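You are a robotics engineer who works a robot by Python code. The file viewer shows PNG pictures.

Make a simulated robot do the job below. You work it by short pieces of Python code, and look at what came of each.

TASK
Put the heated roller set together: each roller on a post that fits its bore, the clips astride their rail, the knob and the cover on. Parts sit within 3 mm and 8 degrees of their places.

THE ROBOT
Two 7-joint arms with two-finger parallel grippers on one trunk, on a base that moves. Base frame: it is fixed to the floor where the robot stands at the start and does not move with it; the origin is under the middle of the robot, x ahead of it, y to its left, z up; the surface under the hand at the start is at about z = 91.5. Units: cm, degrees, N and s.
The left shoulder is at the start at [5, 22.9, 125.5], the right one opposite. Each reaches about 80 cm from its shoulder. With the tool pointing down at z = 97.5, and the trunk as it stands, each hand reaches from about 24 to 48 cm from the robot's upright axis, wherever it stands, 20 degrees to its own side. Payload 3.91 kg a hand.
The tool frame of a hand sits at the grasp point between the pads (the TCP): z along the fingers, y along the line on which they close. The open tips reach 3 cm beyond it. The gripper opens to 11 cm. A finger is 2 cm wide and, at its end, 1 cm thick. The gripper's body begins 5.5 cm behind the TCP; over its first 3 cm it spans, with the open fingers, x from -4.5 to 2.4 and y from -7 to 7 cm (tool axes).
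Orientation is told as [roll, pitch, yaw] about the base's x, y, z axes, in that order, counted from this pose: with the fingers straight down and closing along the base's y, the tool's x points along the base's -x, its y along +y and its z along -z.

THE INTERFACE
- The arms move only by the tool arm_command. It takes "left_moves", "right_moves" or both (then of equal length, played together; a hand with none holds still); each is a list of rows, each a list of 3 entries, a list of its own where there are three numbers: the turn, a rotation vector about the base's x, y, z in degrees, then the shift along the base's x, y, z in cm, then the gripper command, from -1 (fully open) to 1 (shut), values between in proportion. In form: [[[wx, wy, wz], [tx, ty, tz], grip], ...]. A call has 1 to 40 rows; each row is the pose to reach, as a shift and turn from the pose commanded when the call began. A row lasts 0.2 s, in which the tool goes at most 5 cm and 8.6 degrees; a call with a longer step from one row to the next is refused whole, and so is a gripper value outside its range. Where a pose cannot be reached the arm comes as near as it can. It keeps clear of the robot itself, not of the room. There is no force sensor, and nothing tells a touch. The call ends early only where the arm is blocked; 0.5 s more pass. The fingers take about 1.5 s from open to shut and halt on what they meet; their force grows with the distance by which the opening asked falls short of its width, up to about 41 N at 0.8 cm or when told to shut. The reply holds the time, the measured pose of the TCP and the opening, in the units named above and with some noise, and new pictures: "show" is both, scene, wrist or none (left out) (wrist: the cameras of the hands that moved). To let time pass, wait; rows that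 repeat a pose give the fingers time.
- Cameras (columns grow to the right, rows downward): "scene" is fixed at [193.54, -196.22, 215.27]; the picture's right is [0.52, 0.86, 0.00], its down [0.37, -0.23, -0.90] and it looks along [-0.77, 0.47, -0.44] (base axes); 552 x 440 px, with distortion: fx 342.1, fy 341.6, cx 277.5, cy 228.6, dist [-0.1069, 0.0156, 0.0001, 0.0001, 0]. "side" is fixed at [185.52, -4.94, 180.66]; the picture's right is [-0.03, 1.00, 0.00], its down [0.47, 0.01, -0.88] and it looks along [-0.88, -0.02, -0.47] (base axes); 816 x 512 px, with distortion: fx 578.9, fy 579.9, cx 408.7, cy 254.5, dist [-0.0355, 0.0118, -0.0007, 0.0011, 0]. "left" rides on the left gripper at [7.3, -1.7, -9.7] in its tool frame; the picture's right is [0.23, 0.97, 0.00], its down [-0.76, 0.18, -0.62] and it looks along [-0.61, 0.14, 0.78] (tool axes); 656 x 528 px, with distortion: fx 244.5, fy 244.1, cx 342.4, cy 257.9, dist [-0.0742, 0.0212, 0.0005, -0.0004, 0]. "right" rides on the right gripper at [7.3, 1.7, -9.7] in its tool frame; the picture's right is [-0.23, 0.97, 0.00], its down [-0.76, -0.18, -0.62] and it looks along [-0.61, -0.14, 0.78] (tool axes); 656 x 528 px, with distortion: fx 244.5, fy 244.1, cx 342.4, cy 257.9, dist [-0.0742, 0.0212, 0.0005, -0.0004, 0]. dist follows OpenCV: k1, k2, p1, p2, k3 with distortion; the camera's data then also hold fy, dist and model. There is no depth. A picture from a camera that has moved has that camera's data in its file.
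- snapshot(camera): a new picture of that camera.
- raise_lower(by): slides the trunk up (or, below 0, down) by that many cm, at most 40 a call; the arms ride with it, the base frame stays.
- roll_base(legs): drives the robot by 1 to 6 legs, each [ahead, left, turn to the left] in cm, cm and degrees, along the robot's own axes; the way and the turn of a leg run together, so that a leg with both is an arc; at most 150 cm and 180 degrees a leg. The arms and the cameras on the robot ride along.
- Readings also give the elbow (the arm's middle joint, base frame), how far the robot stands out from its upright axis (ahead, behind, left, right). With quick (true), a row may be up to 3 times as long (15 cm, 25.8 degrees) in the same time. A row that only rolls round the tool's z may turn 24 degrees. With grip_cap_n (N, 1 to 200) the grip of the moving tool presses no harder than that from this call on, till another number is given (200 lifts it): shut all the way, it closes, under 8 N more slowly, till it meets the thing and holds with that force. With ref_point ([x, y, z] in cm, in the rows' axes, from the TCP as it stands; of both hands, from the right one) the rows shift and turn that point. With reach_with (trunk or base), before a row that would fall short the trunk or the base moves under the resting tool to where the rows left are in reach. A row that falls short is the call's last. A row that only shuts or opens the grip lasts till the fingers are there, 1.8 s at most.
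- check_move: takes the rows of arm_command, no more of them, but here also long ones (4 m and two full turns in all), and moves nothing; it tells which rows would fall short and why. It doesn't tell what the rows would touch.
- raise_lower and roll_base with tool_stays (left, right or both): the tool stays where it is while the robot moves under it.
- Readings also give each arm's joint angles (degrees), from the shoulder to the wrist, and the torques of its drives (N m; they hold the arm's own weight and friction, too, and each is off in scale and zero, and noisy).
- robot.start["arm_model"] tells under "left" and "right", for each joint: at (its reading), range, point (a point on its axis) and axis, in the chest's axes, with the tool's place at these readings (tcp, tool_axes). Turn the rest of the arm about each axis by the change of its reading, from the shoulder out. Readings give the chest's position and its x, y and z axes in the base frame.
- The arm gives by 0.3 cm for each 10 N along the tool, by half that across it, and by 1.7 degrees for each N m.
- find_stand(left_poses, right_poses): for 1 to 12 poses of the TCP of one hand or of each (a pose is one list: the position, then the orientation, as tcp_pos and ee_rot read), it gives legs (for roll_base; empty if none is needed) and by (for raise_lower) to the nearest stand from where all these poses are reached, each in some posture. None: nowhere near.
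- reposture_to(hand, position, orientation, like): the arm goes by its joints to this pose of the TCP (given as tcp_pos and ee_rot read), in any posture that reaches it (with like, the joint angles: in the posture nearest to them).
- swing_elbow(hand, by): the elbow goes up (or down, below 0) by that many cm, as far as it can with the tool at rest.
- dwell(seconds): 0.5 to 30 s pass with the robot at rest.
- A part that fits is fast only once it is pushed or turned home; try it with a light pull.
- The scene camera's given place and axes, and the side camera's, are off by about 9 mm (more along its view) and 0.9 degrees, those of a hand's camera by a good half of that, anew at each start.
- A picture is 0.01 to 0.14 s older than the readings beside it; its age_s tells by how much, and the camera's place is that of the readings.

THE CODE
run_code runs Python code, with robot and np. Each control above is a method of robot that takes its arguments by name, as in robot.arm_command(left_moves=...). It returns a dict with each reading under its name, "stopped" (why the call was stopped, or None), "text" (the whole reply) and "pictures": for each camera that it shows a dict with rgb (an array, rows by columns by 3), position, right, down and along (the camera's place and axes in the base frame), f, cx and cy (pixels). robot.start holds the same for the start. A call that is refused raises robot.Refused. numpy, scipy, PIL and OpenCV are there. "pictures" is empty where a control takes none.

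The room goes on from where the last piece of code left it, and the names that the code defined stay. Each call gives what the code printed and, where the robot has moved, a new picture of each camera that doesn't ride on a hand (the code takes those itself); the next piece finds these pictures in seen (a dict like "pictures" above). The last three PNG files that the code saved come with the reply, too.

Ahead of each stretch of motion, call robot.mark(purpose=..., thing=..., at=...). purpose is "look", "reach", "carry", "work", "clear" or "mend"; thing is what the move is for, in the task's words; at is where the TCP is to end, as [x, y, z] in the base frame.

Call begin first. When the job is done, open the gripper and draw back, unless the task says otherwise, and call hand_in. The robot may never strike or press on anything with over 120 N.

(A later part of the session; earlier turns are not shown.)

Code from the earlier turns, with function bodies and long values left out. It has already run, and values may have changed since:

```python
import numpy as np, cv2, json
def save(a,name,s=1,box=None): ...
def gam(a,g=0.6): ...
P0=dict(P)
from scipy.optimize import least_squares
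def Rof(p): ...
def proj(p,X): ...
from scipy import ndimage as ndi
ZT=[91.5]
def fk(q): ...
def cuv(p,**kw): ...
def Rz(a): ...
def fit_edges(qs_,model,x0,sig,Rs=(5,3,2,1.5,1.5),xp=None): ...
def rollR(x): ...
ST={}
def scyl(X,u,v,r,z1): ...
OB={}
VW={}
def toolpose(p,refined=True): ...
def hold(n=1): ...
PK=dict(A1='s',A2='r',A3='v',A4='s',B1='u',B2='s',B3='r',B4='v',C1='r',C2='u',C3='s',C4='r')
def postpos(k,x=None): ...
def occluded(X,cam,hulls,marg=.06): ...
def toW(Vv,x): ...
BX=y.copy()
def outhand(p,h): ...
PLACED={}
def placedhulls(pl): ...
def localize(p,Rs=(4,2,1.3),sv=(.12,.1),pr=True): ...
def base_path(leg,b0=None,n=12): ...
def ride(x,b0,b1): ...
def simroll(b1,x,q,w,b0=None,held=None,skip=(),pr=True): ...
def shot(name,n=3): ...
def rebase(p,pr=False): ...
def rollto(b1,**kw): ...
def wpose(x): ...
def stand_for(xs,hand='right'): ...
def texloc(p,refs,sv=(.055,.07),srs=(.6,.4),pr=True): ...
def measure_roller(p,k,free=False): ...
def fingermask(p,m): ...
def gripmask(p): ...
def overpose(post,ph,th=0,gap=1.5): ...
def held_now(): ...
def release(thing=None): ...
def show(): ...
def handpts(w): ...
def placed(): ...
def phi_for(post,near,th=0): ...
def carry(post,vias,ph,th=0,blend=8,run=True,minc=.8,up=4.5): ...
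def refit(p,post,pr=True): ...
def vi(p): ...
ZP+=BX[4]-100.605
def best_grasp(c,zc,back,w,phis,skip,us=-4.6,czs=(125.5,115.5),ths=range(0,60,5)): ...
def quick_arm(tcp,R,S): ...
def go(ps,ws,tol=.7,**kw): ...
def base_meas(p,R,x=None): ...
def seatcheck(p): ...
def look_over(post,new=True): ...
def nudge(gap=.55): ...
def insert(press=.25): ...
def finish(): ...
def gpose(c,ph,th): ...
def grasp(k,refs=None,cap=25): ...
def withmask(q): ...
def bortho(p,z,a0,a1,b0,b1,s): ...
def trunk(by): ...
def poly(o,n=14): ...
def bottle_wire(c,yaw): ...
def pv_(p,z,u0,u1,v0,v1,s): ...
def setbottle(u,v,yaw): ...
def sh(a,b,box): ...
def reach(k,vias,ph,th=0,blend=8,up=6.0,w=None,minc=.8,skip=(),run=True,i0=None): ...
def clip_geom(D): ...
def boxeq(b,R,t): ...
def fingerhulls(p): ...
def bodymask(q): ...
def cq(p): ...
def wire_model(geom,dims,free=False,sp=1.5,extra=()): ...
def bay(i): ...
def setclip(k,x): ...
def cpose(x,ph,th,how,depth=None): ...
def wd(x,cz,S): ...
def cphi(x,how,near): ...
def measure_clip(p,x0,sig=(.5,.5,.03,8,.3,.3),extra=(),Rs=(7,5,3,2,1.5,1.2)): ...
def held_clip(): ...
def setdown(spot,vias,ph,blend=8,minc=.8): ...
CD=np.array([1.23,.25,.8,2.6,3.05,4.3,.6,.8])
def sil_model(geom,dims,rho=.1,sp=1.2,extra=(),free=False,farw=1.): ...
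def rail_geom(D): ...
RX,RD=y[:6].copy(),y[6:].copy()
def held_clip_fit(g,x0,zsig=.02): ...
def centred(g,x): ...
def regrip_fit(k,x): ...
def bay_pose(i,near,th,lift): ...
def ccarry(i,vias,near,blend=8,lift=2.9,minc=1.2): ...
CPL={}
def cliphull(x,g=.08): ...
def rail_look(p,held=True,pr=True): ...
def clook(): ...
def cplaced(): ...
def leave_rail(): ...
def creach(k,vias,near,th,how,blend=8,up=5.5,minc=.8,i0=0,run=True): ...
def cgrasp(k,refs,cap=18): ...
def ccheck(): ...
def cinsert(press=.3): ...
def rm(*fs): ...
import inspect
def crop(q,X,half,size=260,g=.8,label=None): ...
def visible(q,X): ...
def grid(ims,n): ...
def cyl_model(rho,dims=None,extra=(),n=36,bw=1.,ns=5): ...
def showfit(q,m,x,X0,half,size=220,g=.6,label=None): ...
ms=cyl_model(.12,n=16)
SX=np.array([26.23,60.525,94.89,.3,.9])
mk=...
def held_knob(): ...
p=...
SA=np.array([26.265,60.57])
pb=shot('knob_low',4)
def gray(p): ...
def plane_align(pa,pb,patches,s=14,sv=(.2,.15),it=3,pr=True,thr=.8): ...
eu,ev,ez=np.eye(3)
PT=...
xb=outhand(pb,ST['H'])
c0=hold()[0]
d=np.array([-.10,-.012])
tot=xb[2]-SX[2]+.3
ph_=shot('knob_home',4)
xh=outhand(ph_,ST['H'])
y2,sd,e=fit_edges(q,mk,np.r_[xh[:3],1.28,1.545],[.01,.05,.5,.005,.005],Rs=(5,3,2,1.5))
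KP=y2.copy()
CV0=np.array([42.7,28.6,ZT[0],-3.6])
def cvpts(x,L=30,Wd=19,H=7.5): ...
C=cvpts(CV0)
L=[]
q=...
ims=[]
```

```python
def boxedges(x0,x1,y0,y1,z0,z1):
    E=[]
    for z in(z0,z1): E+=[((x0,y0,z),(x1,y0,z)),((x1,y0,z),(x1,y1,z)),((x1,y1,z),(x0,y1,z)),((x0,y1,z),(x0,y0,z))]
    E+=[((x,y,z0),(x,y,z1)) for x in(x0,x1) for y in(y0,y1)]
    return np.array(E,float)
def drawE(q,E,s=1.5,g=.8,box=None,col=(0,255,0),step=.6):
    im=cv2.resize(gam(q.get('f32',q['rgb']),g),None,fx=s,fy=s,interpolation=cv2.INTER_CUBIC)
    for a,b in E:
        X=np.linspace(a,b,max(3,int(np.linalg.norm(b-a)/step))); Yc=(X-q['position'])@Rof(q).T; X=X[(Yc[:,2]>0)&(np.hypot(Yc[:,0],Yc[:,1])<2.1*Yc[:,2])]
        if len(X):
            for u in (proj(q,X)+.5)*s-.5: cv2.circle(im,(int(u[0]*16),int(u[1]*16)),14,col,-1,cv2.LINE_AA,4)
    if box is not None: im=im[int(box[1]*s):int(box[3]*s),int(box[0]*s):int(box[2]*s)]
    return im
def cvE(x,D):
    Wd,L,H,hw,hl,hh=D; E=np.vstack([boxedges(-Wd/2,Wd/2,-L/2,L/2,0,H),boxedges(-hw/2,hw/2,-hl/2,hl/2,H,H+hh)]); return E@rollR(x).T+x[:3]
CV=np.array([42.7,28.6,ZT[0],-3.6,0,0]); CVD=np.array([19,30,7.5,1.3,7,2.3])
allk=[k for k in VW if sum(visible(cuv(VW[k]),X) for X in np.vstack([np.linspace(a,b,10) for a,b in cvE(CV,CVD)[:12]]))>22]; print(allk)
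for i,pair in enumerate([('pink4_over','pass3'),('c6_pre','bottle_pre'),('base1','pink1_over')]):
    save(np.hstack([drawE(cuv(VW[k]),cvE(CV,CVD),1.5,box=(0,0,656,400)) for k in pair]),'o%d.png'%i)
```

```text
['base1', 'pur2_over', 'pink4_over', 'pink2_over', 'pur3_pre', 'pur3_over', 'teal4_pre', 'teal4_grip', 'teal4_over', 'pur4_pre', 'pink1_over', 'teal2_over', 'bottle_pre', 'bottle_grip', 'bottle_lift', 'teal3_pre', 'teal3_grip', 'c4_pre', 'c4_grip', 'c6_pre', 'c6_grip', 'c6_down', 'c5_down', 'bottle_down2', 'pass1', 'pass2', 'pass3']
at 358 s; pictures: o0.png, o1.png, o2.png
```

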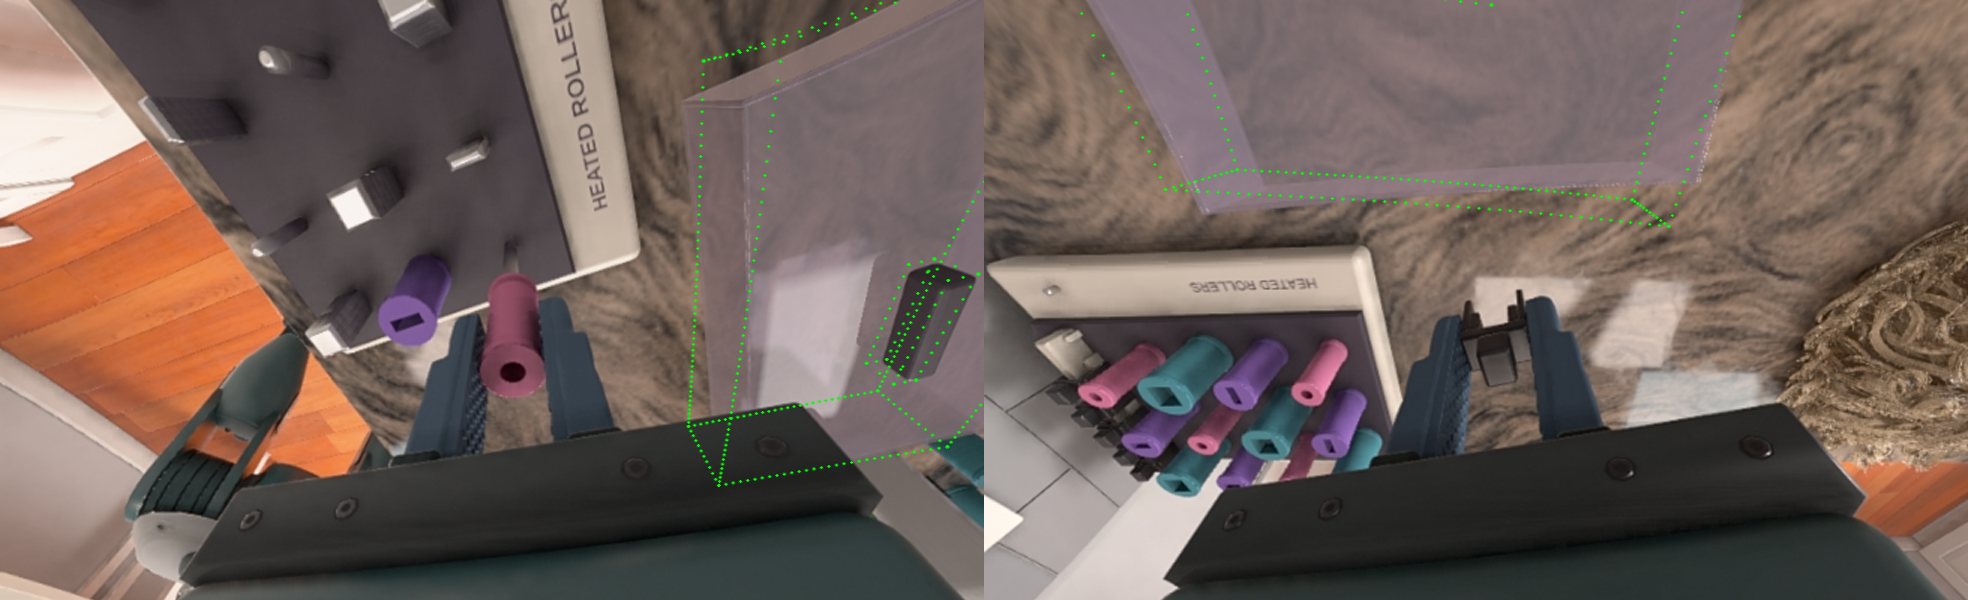

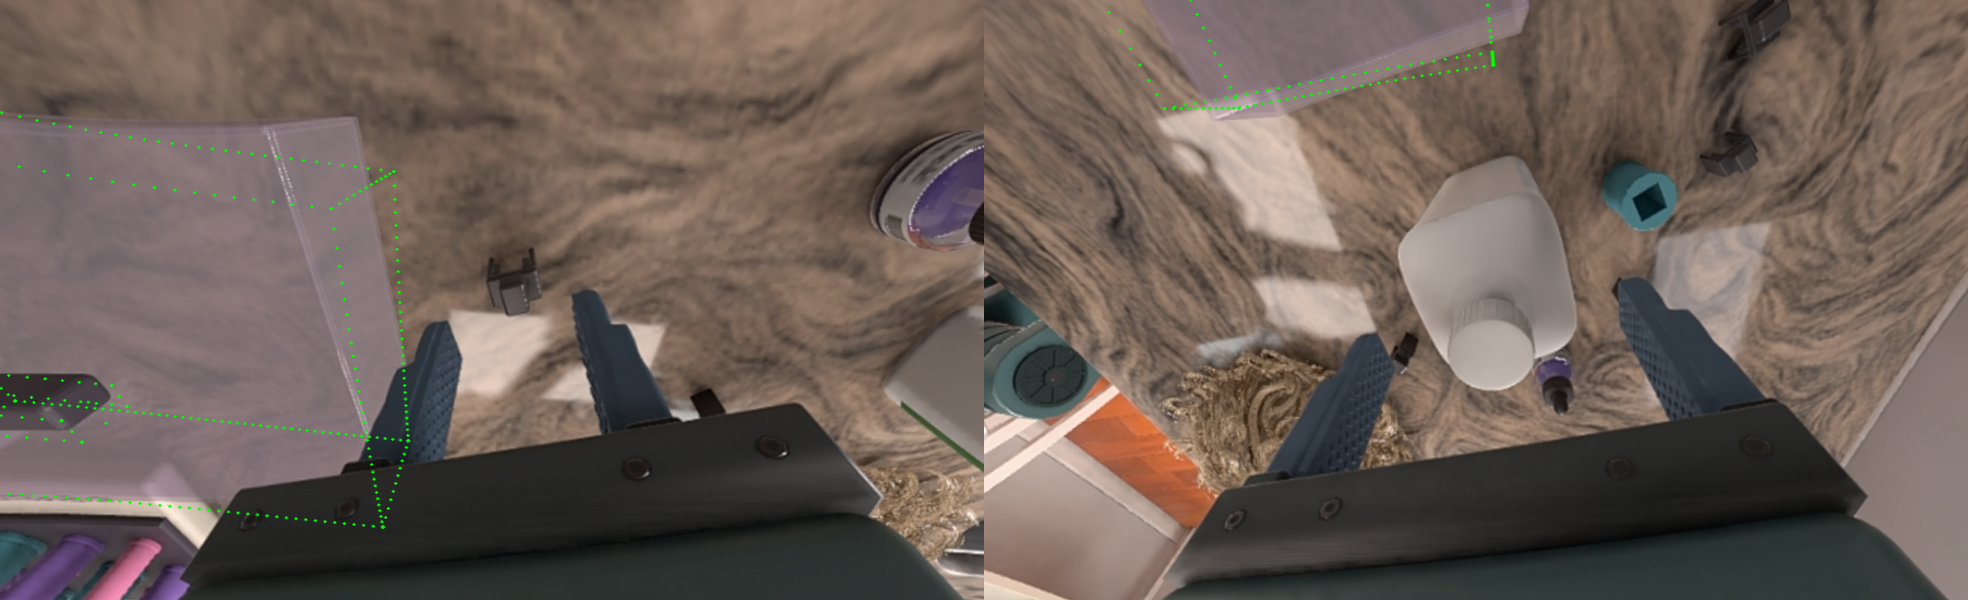

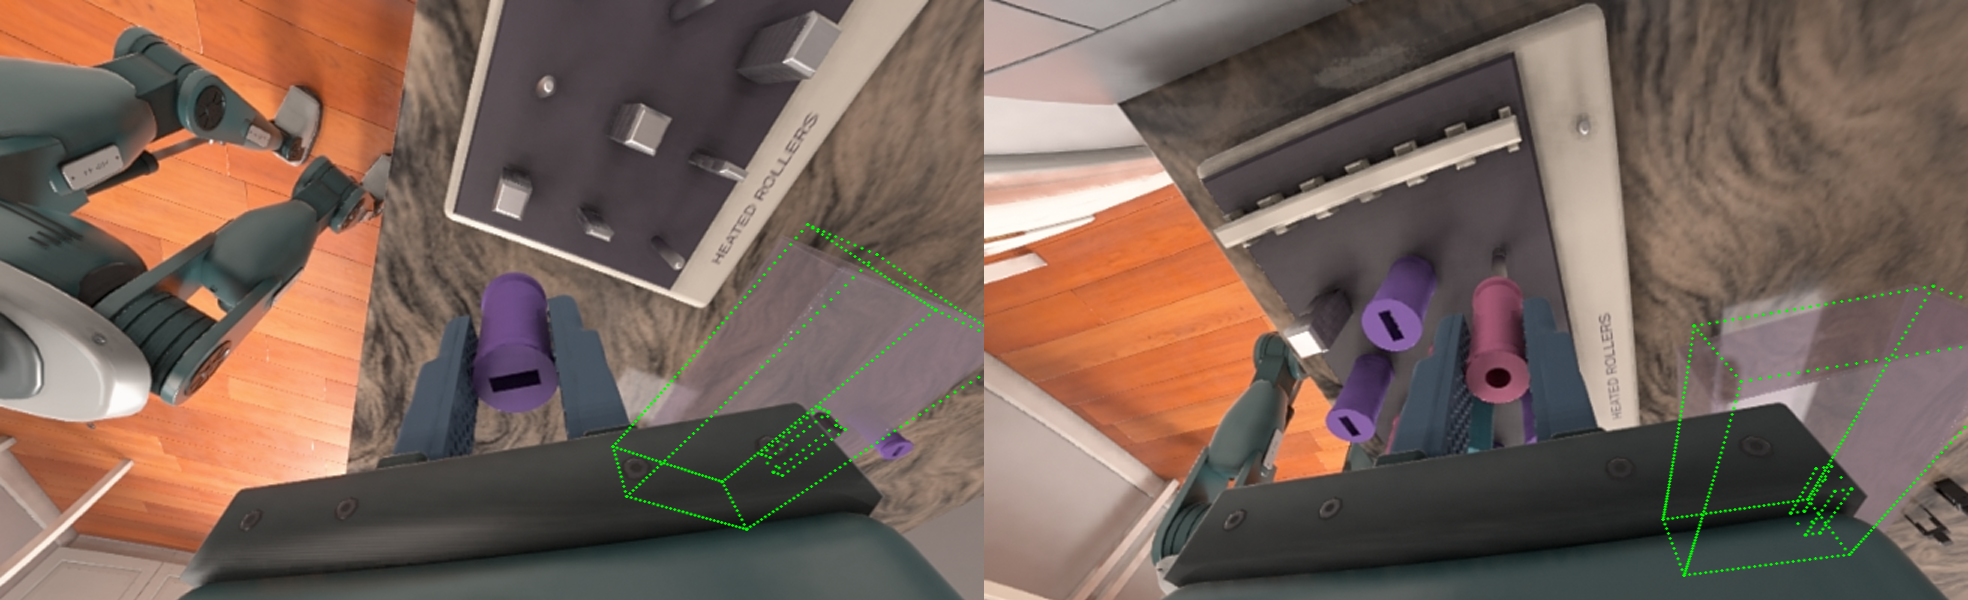

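```python
obs=[('pink4_over',(-1,1,0),(684,101)),('pink4_over',(-1,1,1),(745,103)),('pass3',(-1,1,1),(223,213)),('pass3',(-1,-1,1),(716,181)),('c6_pre',(1,-1,0),(358,117)),('c6_pre',(1,-1,1),(268,127)),('bottle_pre',(-1,-1,1),(230,118)),('bottle_pre',(1,-1,0),(540,30))]
def f(y):
    return np.concatenate([proj(cuv(VW[k]),np.array([np.array([a*y[3]/2,b*y[4]/2,c*y[5]])@Rz(y[2]).T+[y[0],y[1],ZT[0]]]))[0]-((np.array(uv)+.5)/1.5-.5) for k,(a,b,c),uv in obs])
r=least_squares(f,[42.7,28.6,3,19,30,7.5]); print(r.x.round(2),r.fun.round(1))
CV=np.array([r.x[0],r.x[1],ZT[0],r.x[2],0,0]); CVD[:3]=r.x[3:]
def cover_geom(D):
    Wd,L,H,hw,hl,hh=D; E=boxedges(-Wd/2,Wd/2,-L/2,L/2,0,H); E2=boxedges(-hw/2,hw/2,-hl/2,hl/2,H,H+hh)
    return E[:,0],E[:,1],np.ones(len(E)),[((-Wd/2,Wd/2),(-L/2,L/2),(0,H))]
for k in allk:
    if 'dv' not in VW[k]: print('no dv',k)
use=[k for k in allk if 'dv' in VW[k]]; qs=[cq(VW[k]) for k in use]
mc=sil_model(cover_geom,CVD,0.0,2.0,free=True)
y,sd,e=fit_edges(qs,mc,np.r_[CV,CVD],[.3,.3,.001,1,.001,.001,.5,.5,.5,.001,.001,.001],Rs=(3,2,1.5)); print(y.round(3),sd.round(3),e)
CV=y[:6].copy(); CVD=y[6:].copy()
for i,pair in enumerate([('pink4_over','pass3'),('c6_pre','bottle_pre'),('c4_pre','teal4_pre')]):
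    save(np.hstack([drawE(cuv(VW[k]),cvE(CV,CVD),1.5,box=(0,0,656,400),step=1.2) for k in pair]),'o%d.png'%i)
```

```text
[43.12 28.45  3.8  18.61 29.37  7.43] [-1.5  1.4  0.4  0.2 -2.  -0.7 -1.7  0.2 -0.6 -0.3 -0.1 -0.7  1.   0.9 -2.4  1.2]
no dv bottle_lift
[43.065 28.519 91.453  3.831 -0.    -0.    18.683 29.511  7.582  1.3    7.     2.3  ] [0.002 0.002 0.001 0.01  0.001 0.001 0.004 0.005 0.005 0.001 0.001 0.001] (1658, 0.26)
at 358 s; pictures: o0.png, o1.png, o2.png
```

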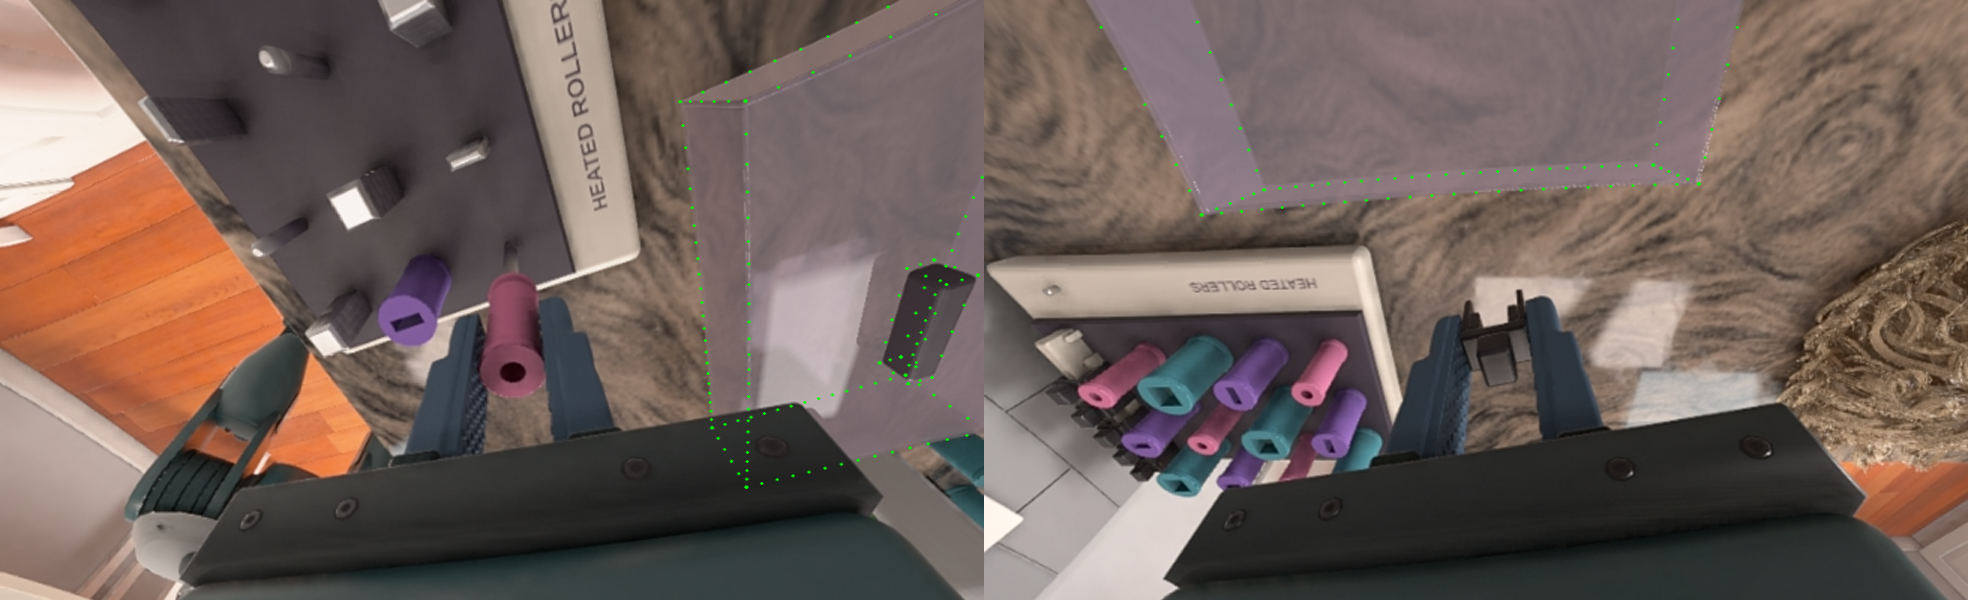

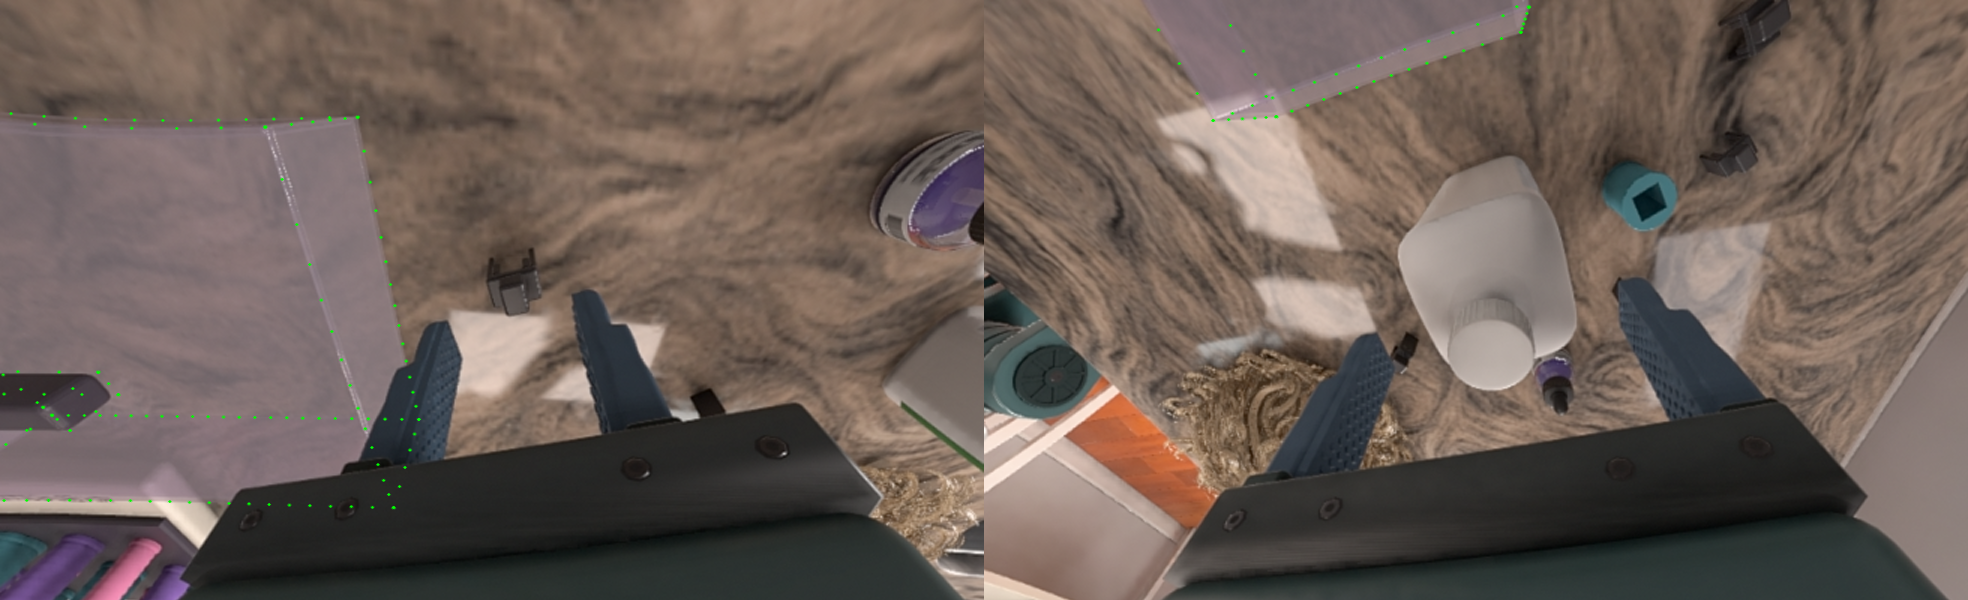

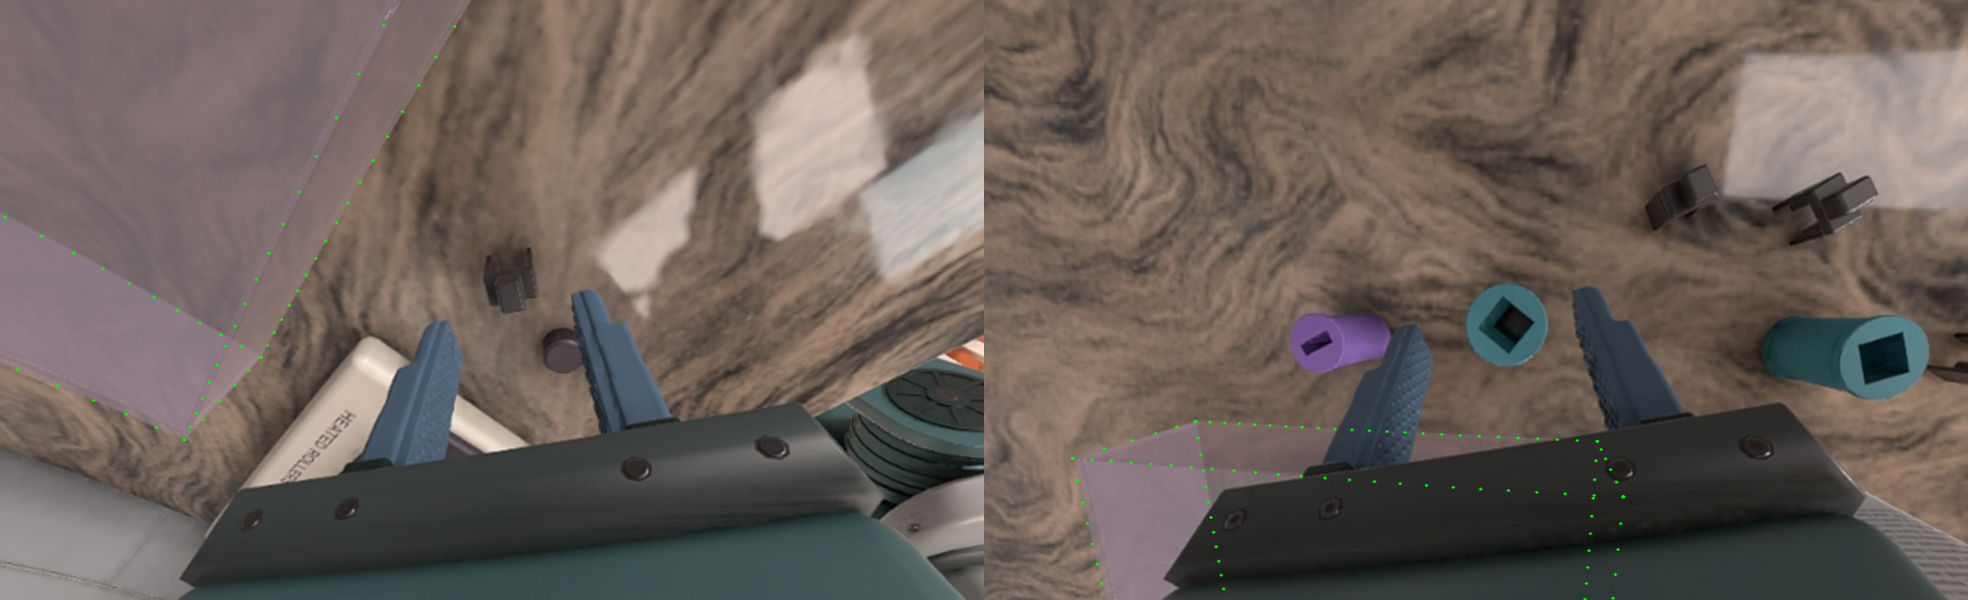

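```python
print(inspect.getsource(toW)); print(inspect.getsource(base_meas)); 
def bW(a,b,z): return toW(np.array([[a,b,z]]),BX)[0]
cs={'near-low':(-8.97,-3.09),'far-low':(8.99,-3.09),'near-wall':(-8.97,25.52),'far-wall':(8.99,25.52)}
PE=lambda a0,a1,b0,b1,z0,z1:toW(boxedges(a0,a1,b0,b1,z0,z1).reshape(-1,3),BX).reshape(-1,2,3)
ims=[]
for n_,(a,b) in cs.items():
    X=bW(a,b,95.4); L=sorted((np.linalg.norm(cuv(p_)['position']-X),k) for k,p_ in VW.items() if 'dv' in p_ and visible(cuv(p_),X) and not occluded(X[None],cuv(p_)['position'],fingerhulls(p_)+placedhulls(p_['placed']),.2)[0])
    print(n_,[k for d,k in L[:12]])
    for d,k in L[:5]: ims.append(crop(cuv(VW[k]),X,2.2,300,.6,k)[0])
    ims+= [np.zeros((300,300,3),np.uint8)]*(5-len(L[:5]))
save(grid(ims,5),'o0.png')
```

```text
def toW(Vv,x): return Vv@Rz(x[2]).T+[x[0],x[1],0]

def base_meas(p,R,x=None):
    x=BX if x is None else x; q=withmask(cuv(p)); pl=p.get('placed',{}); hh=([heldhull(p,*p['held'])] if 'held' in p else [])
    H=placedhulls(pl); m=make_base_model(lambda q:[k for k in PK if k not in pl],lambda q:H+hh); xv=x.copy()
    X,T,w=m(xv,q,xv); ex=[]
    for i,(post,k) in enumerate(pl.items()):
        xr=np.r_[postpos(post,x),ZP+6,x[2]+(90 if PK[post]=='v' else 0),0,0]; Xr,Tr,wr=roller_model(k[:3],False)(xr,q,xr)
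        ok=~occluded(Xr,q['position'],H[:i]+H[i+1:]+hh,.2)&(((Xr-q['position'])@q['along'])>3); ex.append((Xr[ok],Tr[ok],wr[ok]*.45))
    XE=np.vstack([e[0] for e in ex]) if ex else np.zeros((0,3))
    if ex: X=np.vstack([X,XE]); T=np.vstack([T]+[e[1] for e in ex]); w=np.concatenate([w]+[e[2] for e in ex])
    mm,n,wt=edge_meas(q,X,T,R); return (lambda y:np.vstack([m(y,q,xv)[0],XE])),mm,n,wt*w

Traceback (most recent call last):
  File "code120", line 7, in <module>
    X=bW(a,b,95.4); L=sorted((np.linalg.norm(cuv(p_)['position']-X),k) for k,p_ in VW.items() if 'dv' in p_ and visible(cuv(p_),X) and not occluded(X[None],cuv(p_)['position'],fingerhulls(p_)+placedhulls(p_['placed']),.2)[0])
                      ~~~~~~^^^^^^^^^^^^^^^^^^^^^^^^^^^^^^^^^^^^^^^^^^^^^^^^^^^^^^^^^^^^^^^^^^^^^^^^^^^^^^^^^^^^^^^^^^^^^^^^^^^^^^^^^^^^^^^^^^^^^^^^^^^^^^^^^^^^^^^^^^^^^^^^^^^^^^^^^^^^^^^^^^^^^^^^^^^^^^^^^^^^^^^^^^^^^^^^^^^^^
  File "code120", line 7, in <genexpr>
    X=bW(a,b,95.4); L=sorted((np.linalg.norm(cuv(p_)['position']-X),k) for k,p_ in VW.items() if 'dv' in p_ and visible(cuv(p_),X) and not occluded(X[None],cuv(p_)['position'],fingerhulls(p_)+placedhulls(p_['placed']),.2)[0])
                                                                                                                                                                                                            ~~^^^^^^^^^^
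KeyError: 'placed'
at 358 s; pictures: none, as the robot has not moved
```

```python
ims=[]
for n_,(a,b) in cs.items():
    X=bW(a,b,95.4); L=sorted((np.linalg.norm(cuv(p_)['position']-X),k) for k,p_ in VW.items() if 'dv' in p_ and visible(cuv(p_),X) and not occluded(X[None],cuv(p_)['position'],fingerhulls(p_)+placedhulls(p_.get('placed',{})),.2)[0])
    print(n_,[k for d,k in L[:12]])
    for d,k in L[:5]:
        im,to=crop(cuv(VW[k]),X,2.2,300,.6,k)
        for z,col in((ZP,(0,255,0)),(94.89,(255,0,0))):
            for e in PE(-8.97,8.99,-3.09,25.52,z,z)[:4]:
                for u in to(np.linspace(e[0],e[1],int(np.linalg.norm(e[1]-e[0])/.5))):
                    if abs(u).max()<400: cv2.circle(im,(int(u[0]*16),int(u[1]*16)),12,col,-1,cv2.LINE_AA,4)
        ims.append(im)
    ims+= [np.zeros((300,300,3),np.uint8)]*(5-len(L[:5]))
save(grid(ims,5),'o0.png')
```

```text
near-low ['pur2_home', 'teal1_over', 'pur2_in', 'pink4_home', 'c4_down', 'pur2_over', 'pink3_over', 'base1', 'pink4_over', 'pass1', 'pur1_over', 'pass2']
far-low ['knob_grip', 'c4_down', 'knob_pre', 'pink4_home', 'pur2_home', 'pur2_in', 'pink4_over', 'pur2_over', 'teal4_over', 'pass1', 'pink2_over', 'pass3']
near-wall ['teal3_home', 'c6_home', 'pink1_home', 'c6_over', 'teal3_over', 'c1_over', 'pink1_over', 'teal4_home', 'teal2_home', 'pur4_over', 'teal4_over', 'teal2_over']
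far-wall ['c1_home', 'c6_home', 'pink1_home', 'c2_home', 'c3_home', 'c1_over', 'c6_over', 'c2_over', 'c3_over', 'pur1_home', 'pink1_over', 'pur1_over']
at 358 s; pictures: o0.png
```

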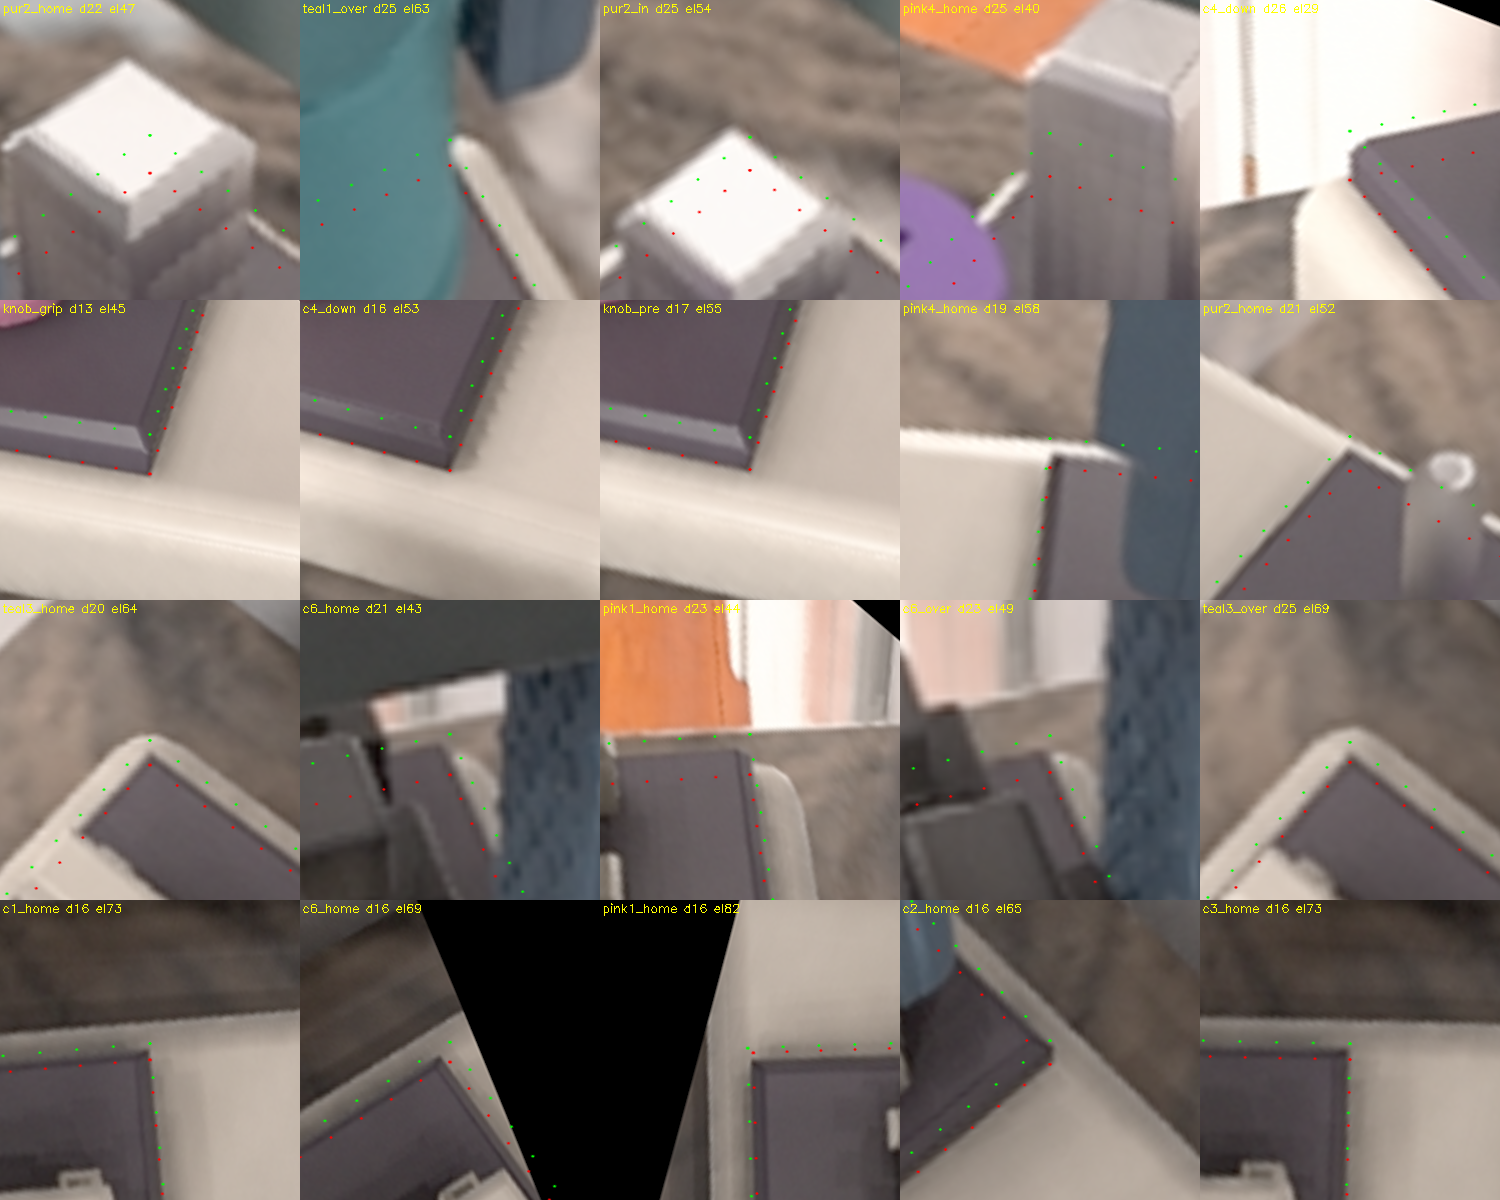

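```python
def plate_model():
    cache={}
    def allpts(x,q,xv):
        a0,a1,b0,b1,z0,z1,ch,dyaw=x; cam=(q['position']-[BX[0],BX[1],0])@Rz(BX[2]); X=[];T=[]
        for ax,sg,val,lo,hi in((0,-1,a0,b0,b1),(0,1,a1,b0,b1),(1,-1,b0,a0,a1),(1,1,b1,a0,a1)):
            out=sg*(cam[ax]-xv[ax*2+(sg>0)]); hz=cam[2]-xv[5]; t=np.linspace(lo+.7,hi-.7,50 if ax==0 else 32); Pn=np.zeros((len(t),3)); Pn[:,1-ax]=t
            if out>0: Pn[:,ax]=val; Pn[:,2]=z0
            elif -out<hz: Pn[:,ax]=val; Pn[:,2]=z1-ch
            else: Pn[:,ax]=val-sg*ch; Pn[:,2]=z1
            X.append(Pn); T.append(np.tile(np.eye(3)[1-ax],(len(t),1)))
        X=np.vstack(X); c=np.array([0,11.2,0]); X=(X-c)@Rz(dyaw).T+c
        return toW(X,BX),np.vstack(T)@Rz(BX[2]+dyaw).T
    def model(x,q,xv):
        X,T=allpts(x,q,xv); key=(id(q),xv.tobytes())
        if key not in cache:
            X0,_=allpts(xv,q,xv); Yc=(X0-q['position'])@Rof(q).T
            cache[key]=~occluded(X0,q['position'],q['occ'],.15)&(Yc[:,2]>2)&(np.hypot(Yc[:,0],Yc[:,1])<1.7*Yc[:,2])&(np.linalg.norm(Yc,axis=1)<34)
        ok=cache[key]; return X[ok],T[ok],np.ones(ok.sum())
    return model
Rb=Rz(BX[2])
posth=[boxeq(((-1,1),(-1,1),(0,5)),Rb,np.r_[postpos(k,BX),ZP]) for k in PK]
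railh=[boxeq(((-8.7,8.7),(-.9,.9),(0,2.45)),Rb,np.r_[RX[:2],ZP])]
cliph=[cliphull(v) for v in CPL.values()]
def occ_for(k,p_):
    H=fingerhulls(p_)+placedhulls(p_.get('placed',{}))+posth+railh
    if 'st' in p_:
        t,R=toolpose(p_); H=H+[boxeq(((-2,2),(-2,2),(-1.5,6.5)),R,t)]
        if p_['r']['t']>200: H=H+cliph
    return H
pv=[k for k,p_ in VW.items() if 'dv' in p_ and 'st' in p_ and (k.endswith(('_over','_home')) or k in('knob_pre','knob_grip','c4_down','pass1','knob_low'))]
qp=[]
for k in pv: q=cq(VW[k]); q['occ']=occ_for(k,VW[k]); qp.append(q)
mp=plate_model(); PL,sd,e=fit_edges(qp,mp,[-8.97,8.99,-3.09,25.52,94.89,95.716,.25,0],[.2,.2,.2,.2,.2,.02,.1,.3],Rs=(2.5,1.5,1.2)); print(PL.round(3),sd.round(3),e)
print('size',PL[1]-PL[0],PL[3]-PL[2],'centre',bW((PL[0]+PL[1])/2,(PL[2]+PL[3])/2,PL[4]))
# handle
def handle_geom(D):
    hw,hl,hh=D; E=boxedges(-hw/2,hw/2,-hl/2,hl/2,0,hh); return E[:,0],E[:,1],np.ones(len(E)),[((-hw/2,hw/2),(-hl/2,hl/2),(0,hh))]
Hc=np.r_[CV[:2],CV[2]+CVD[2]+1]; L=sorted((np.linalg.norm(cuv(p_)['position']-Hc),k) for k,p_ in VW.items() if 'dv' in p_ and visible(cuv(p_),Hc)); print(L)
save(grid([crop(cuv(VW[k]),Hc,5,330,.55,k)[0] for d,k in L[:11]]+[crop(cuv(P0['side']),Hc,5,330,.55,'side')[0]],4),'o0.png')
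```

```text
Traceback (most recent call last):
  File "code122", line 32, in <module>
    for k in pv: q=cq(VW[k]); q['occ']=occ_for(k,VW[k]); qp.append(q)
                                       ~~~~~~~^^^^^^^^^
  File "code122", line 28, in occ_for
    if p_['r']['t']>200: H=H+cliph
       ~~~~~~~^^^^^
KeyError: 't'
at 358 s; pictures: none, as the robot has not moved
```

```python
def occ_for(k,p_):
    H=fingerhulls(p_)+placedhulls(p_.get('placed',{}))+posth+railh
    if 'st' in p_:
        t,R=toolpose(p_); H=H+[boxeq(((-2,2),(-2,2),(-1.5,6.5)),R,t)]
        if k[0] in 'ck' or k.startswith(('pass','cov')): H=H+cliph
    return H
qp=[]
for k in pv: q=cq(VW[k]); q['occ']=occ_for(k,VW[k]); qp.append(q)
mp=plate_model(); PL,sd,e=fit_edges(qp,mp,[-8.97,8.99,-3.09,25.52,94.89,95.716,.25,0],[.2,.2,.2,.2,.2,.02,.1,.3],Rs=(2.5,1.5,1.2)); print(PL.round(3),sd.round(3),e)
print('size',PL[1]-PL[0],PL[3]-PL[2],'centre',bW((PL[0]+PL[1])/2,(PL[2]+PL[3])/2,PL[4]))
def handle_geom(D):
    hw,hl,hh=D; E=boxedges(-hw/2,hw/2,-hl/2,hl/2,0,hh); return E[:,0],E[:,1],np.ones(len(E)),[((-hw/2,hw/2),(-hl/2,hl/2),(0,hh))]
Hc=np.r_[CV[:2],CV[2]+CVD[2]+1]; L=sorted((np.linalg.norm(cuv(p_)['position']-Hc),k) for k,p_ in VW.items() if 'dv' in p_ and visible(cuv(p_),Hc)); print(L)
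save(grid([crop(cuv(VW[k]),Hc,5,330,.55,k)[0] for d,k in L[:11]]+[crop(cuv(P0['side']),Hc,5,330,.55,'side')[0]],4),'o0.png')
```

```text
[-8.977  8.984 -3.098 25.522 94.84  95.719  0.385  0.014] [0.003 0.002 0.005 0.002 0.006 0.019 0.02  0.008] (1495, 0.1)
size 17.96078511705092 28.62051005091017 centre [14.92612985 49.75052396 94.83972394]
[(np.float64(31.87589845498679), 'pink4_over'), (np.float64(34.537175432862014), 'teal3_grip'), (np.float64(56.43941484832569), 'pur3_pre')]
at 358 s; pictures: o0.png
```

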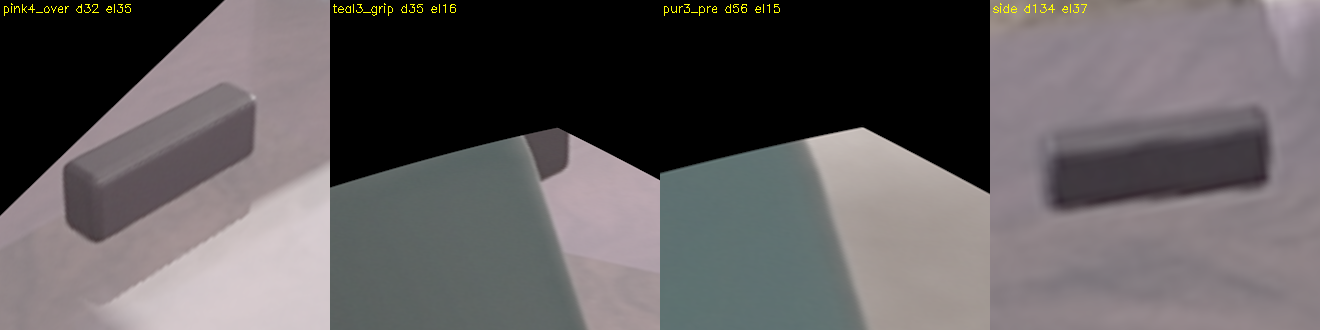

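```python
print(CD); print(RD,RX)
def clipE(x):
    A,B,w,_=clip_geom(CD); R=rollR(x); return np.stack([A@R.T+x[:3],B@R.T+x[:3]],1)
def cropE(k,X,half,size,E,g=.5,step=.25):
    q=cuv(VW[k]) if isinstance(k,str) else cuv(k); im,to=crop(q,X,half,size,g,k if isinstance(k,str) else None); im2=im.copy()
    for e in E:
        for u in to(np.linspace(e[0],e[1],max(2,int(np.linalg.norm(e[1]-e[0])/step)))):
            if abs(u).max()<2000: cv2.circle(im2,(int(u[0]*16),int(u[1]*16)),11,(0,255,0),-1,cv2.LINE_AA,4)
    return im,im2
topE=lambda x:boxedges(-.58,.58,-.78,.78,4.27,4.27)[:4]@rollR(x).T+x[:3]
E=np.vstack([topE(v) for v in CPL.values()])
ims=[]
for k,X,h in(('knob_over',[18,61.2,99.5],5),('pass3',[14,61.2,99],8),('c2_over',[16,61.2,99.5],4.5)): ims.append(cropE(k,np.array(X),h,520,E)[1])
for k,X,h in(('c3_over',[13,61.2,99.5],4.5),('c1_over',[11,61.2,99.5],4.5),('c6_over',[9,61.2,99.5],4.5)): ims.append(cropE(k,np.array(X),h,520,E)[1])
save(grid(ims,3),'o0.png')
```

```text
[1.23 0.25 0.8  2.6  3.05 4.3  0.6  0.8 ]
[8.16469722 0.49774506 2.30429578 0.48330305 0.91077238 1.01730945 2.67177956 7.82703772 0.30763737 0.09213832] [14.62360083 61.199791   95.71601299  1.37598911 -0.00002406  0.00002281]
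at 358 s; pictures: o0.png
```

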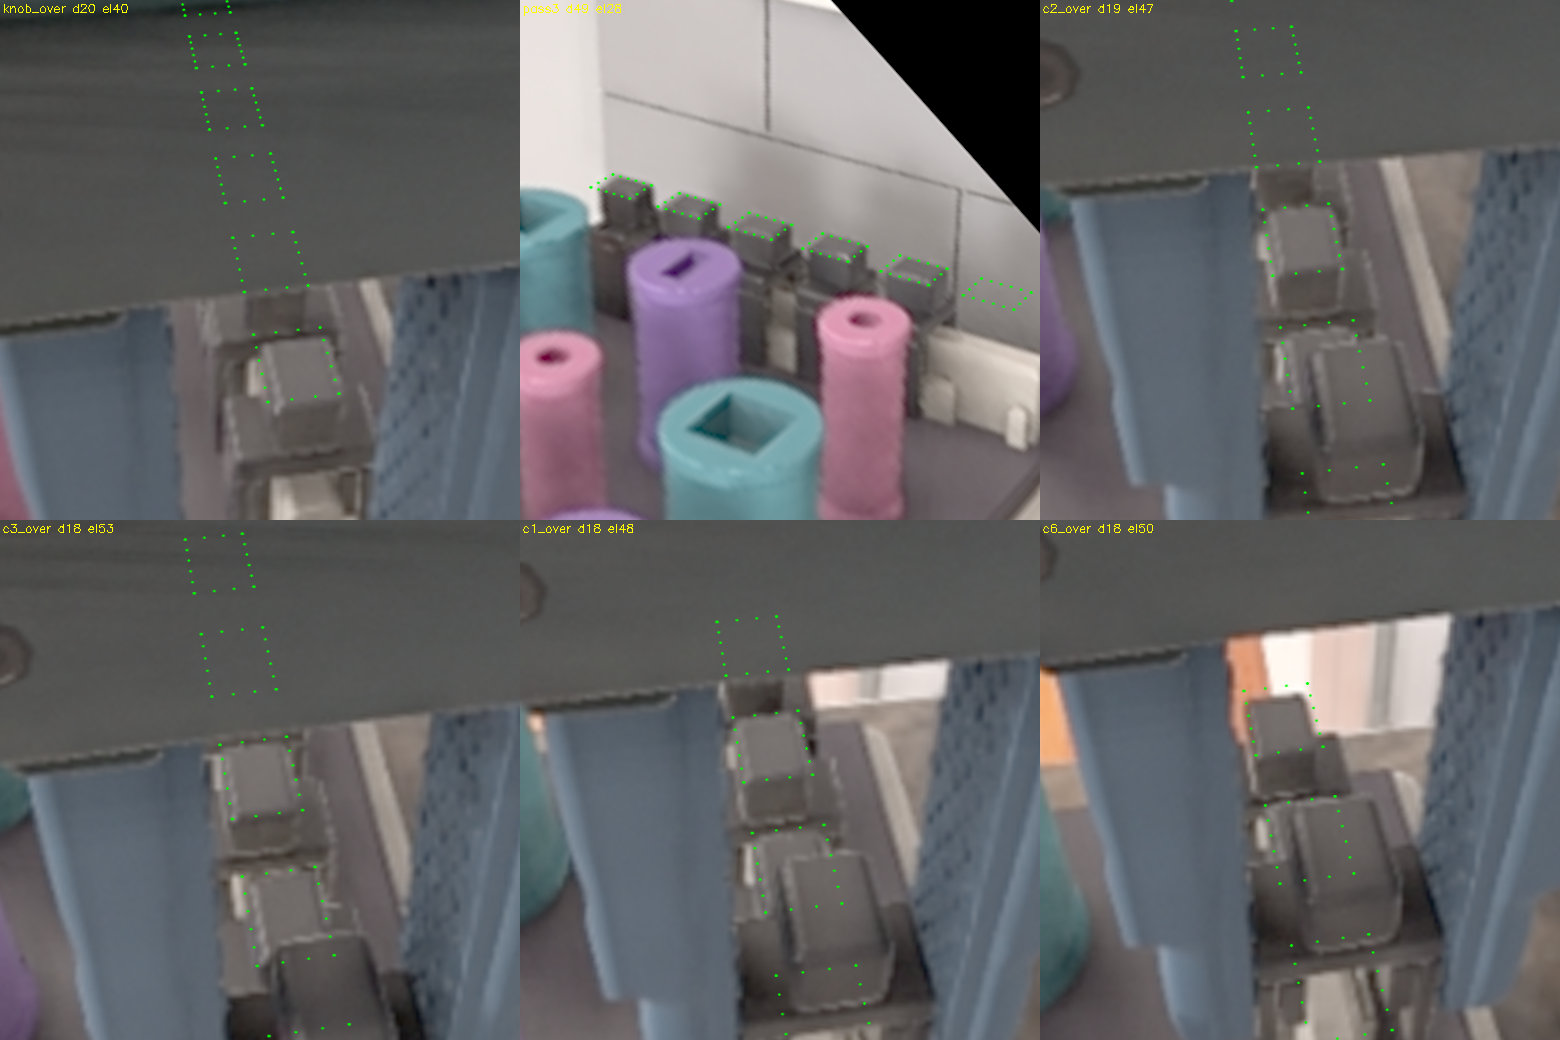

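```python
order=['c5','c4','c6','c1','c3','c2']
def clip_top_model(extra):
    def geom(D):
        A,B,w,Bx=clip_geom(CD); k=(A[:,2]>2.9)&(B[:,2]>2.9); return A[k],B[k],w[k],Bx
    return sil_model(geom,CD,.1,1.0,extra=extra)
for i,k in enumerate(order):
    later=[o+s for o in order[i+1:] for s in('_over','_home')]+(['pass3'] if i<5 else [])+['knob_over','knob_low']
    out=[]
    for vk in later:
        p_=VW[vk]; q=cq(p_); x=CPL[k]
        if not visible(q,x[:3]+[0,0,4.3]): continue
        n_=6 if vk.startswith('knob') else 5 if vk=='pass3' else order.index(vk[:2])
        ex=[cliphull(CPL[o]) for o in order[i+1:n_]]+placedhulls(PLACED)
        if vk!='pass3':
            t,R=toolpose(p_); ex.append(boxeq(((-1,1),(-1.3,1.3),(0,4.5)),R,t))
        try: y,sd,e=fit_edges(q,clip_top_model(ex),x,[.3,.3,.001,.01,.001,.001],Rs=(2.5,1.5,1.2))
        except Exception as er: continue
        if e[0]>=6: out.append('%s du %.2f(%.2f) dv %.2f n%d'%(vk,y[0]-x[0],sd[0],y[1]-x[1],e[0]))
    print(k,out)
```

```text
c5 ['c4_home du 0.12(0.02) dv -0.08 n32', 'c6_over du 0.20(0.01) dv -0.07 n34', 'pass3 du 0.25(0.04) dv 0.05 n20']
c4 ['c6_home du -0.13(0.03) dv -0.05 n40', 'c1_over du 0.03(0.01) dv -0.05 n36', 'pass3 du -0.02(0.03) dv 0.05 n24']
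c6 ['c1_over du 0.05(0.01) dv 0.00 n14', 'c1_home du 0.01(0.04) dv -0.07 n28', 'c3_over du -0.02(0.03) dv 0.02 n22', 'pass3 du 0.06(0.03) dv -0.04 n24']
c1 ['c3_over du -0.06(0.01) dv -0.03 n20', 'c3_home du 0.01(0.03) dv -0.02 n41', 'c2_over du 0.03(0.02) dv -0.02 n36', 'pass3 du -0.04(0.02) dv 0.07 n33']
c3 ['c2_home du -0.03(0.05) dv -0.04 n29', 'pass3 du 0.05(0.03) dv -0.01 n32']
c2 ['knob_over du 0.23(0.01) dv 0.08 n46']
at 358 s; pictures: none, as the robot has not moved
```

```python
for i,k in enumerate(order):
    for s in('_over','_home'):
        p_=VW[k+s]; x=outhand(p_,p_['st']['H']); q=cq(p_)
        ex=[cliphull(CPL[o]) for o in order[:i]]+[cliphull(x)]+placedhulls(PLACED)
        try: y,sd,e=fit_edges(q,sil_model(rail_geom,RD,.06,2.0,extra=ex),RX,[.15,.15,.04,.15,.001,.001],Rs=(2.5,1.5,1.2))
        except Exception: y,sd,e=RX,np.ones(6),0
        print(k+s,'in hand - bay',(x[:3]-CPL[k][:3]).round(2),'rail',(y-RX)[:2].round(3),sd[:2].round(3),e)
p_=VW['pass3']; d0=p_['dv'].copy(); localize(p_,sv=(.12,.1)); q=cq(p_)
ex=[cliphull(CPL[o]) for o in order[:5]]+placedhulls(PLACED)
y,sd,e=fit_edges(q,sil_model(rail_geom,RD,.06,1.0,extra=ex),RX,[.15,.02,.02,.02,.001,.001],Rs=(2,1.5,1.2)); print('pass3 rail',(y-RX)[:3].round(3),sd[:2].round(3),e)
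for i,k in enumerate(order[:5]):
    ex=[cliphull(CPL[o]) for o in order[i+1:5]]+placedhulls(PLACED)
    y,sd,e=fit_edges(q,clip_top_model(ex),CPL[k],[.3,.03,.1,.01,.001,.001],Rs=(2.5,1.5,1.2)); print(k,(y-CPL[k])[:3].round(2),sd[:3].round(2),e)
```

```text
c5_over in hand - bay [-0.16  0.05  2.67] rail [-0.057 -0.003] [0.007 0.004] (177, 0.14)
c5_home in hand - bay [ 0.06 -0.05 -0.13] rail [-0.056 -0.002] [0.007 0.004] (171, 0.19)
c4_over in hand - bay [ 0.   -0.08  2.85] rail [-0.034 -0.006] [0.007 0.004] (179, 0.16)
c4_home in hand - bay [-0.1  -0.02 -0.11] rail [-0.035 -0.004] [0.007 0.004] (171, 0.19)
c6_over in hand - bay [-0.28  0.    2.98] rail [-0.008 -0.01 ] [0.006 0.005] (172, 0.13)
c6_home in hand - bay [-0.11 -0.06 -0.09] rail [-0.039 -0.014] [0.005 0.005] (173, 0.16)
c1_over in hand - bay [ 0.06 -0.02  2.78] rail [ 0.084 -0.012] [0.015 0.009] (104, 0.13)
c1_home in hand - bay [-0.    0.02 -0.05] rail [ 0.13 -0.01] [0.011 0.009] (104, 0.19)
c3_over in hand - bay [ 0.13 -0.04  3.08] rail [0.096 0.001] [0.02  0.016] (51, 0.12)
c3_home in hand - bay [ 0.06 -0.05 -0.06] rail [0.131 0.003] [0.02  0.017] (47, 0.12)
c2_over in hand - bay [-0.    0.    2.94] rail [0.097 0.001] [0.026 0.021] (23, 0.15)
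c2_home in hand - bay [ 0.21 -0.01 -0.03] rail [0.081 0.033] [0.075 0.028] (3, 0.12)
loc [ 0.032  0.003  0.11  -0.013  0.007 -0.028] sd [0.055 0.05  0.058] 599 0.25
pass3 rail [-0.179  0.018  0.03 ] [0.021 0.017] (56, 0.11)
c5 [0.31 0.01 0.04] [0.04 0.03 0.03] (21, 0.16)
c4 [0.04 0.   0.04] [0.04 0.03 0.03] (24, 0.17)
c6 [ 0.07  0.   -0.01] [0.03 0.03 0.02] (24, 0.09)
c1 [0.03 0.   0.05] [0.03 0.03 0.02] (32, 0.19)
c3 [0.08 0.   0.  ] [0.03 0.03 0.02] (32, 0.16)
at 358 s; pictures: none, as the robot has not moved
```

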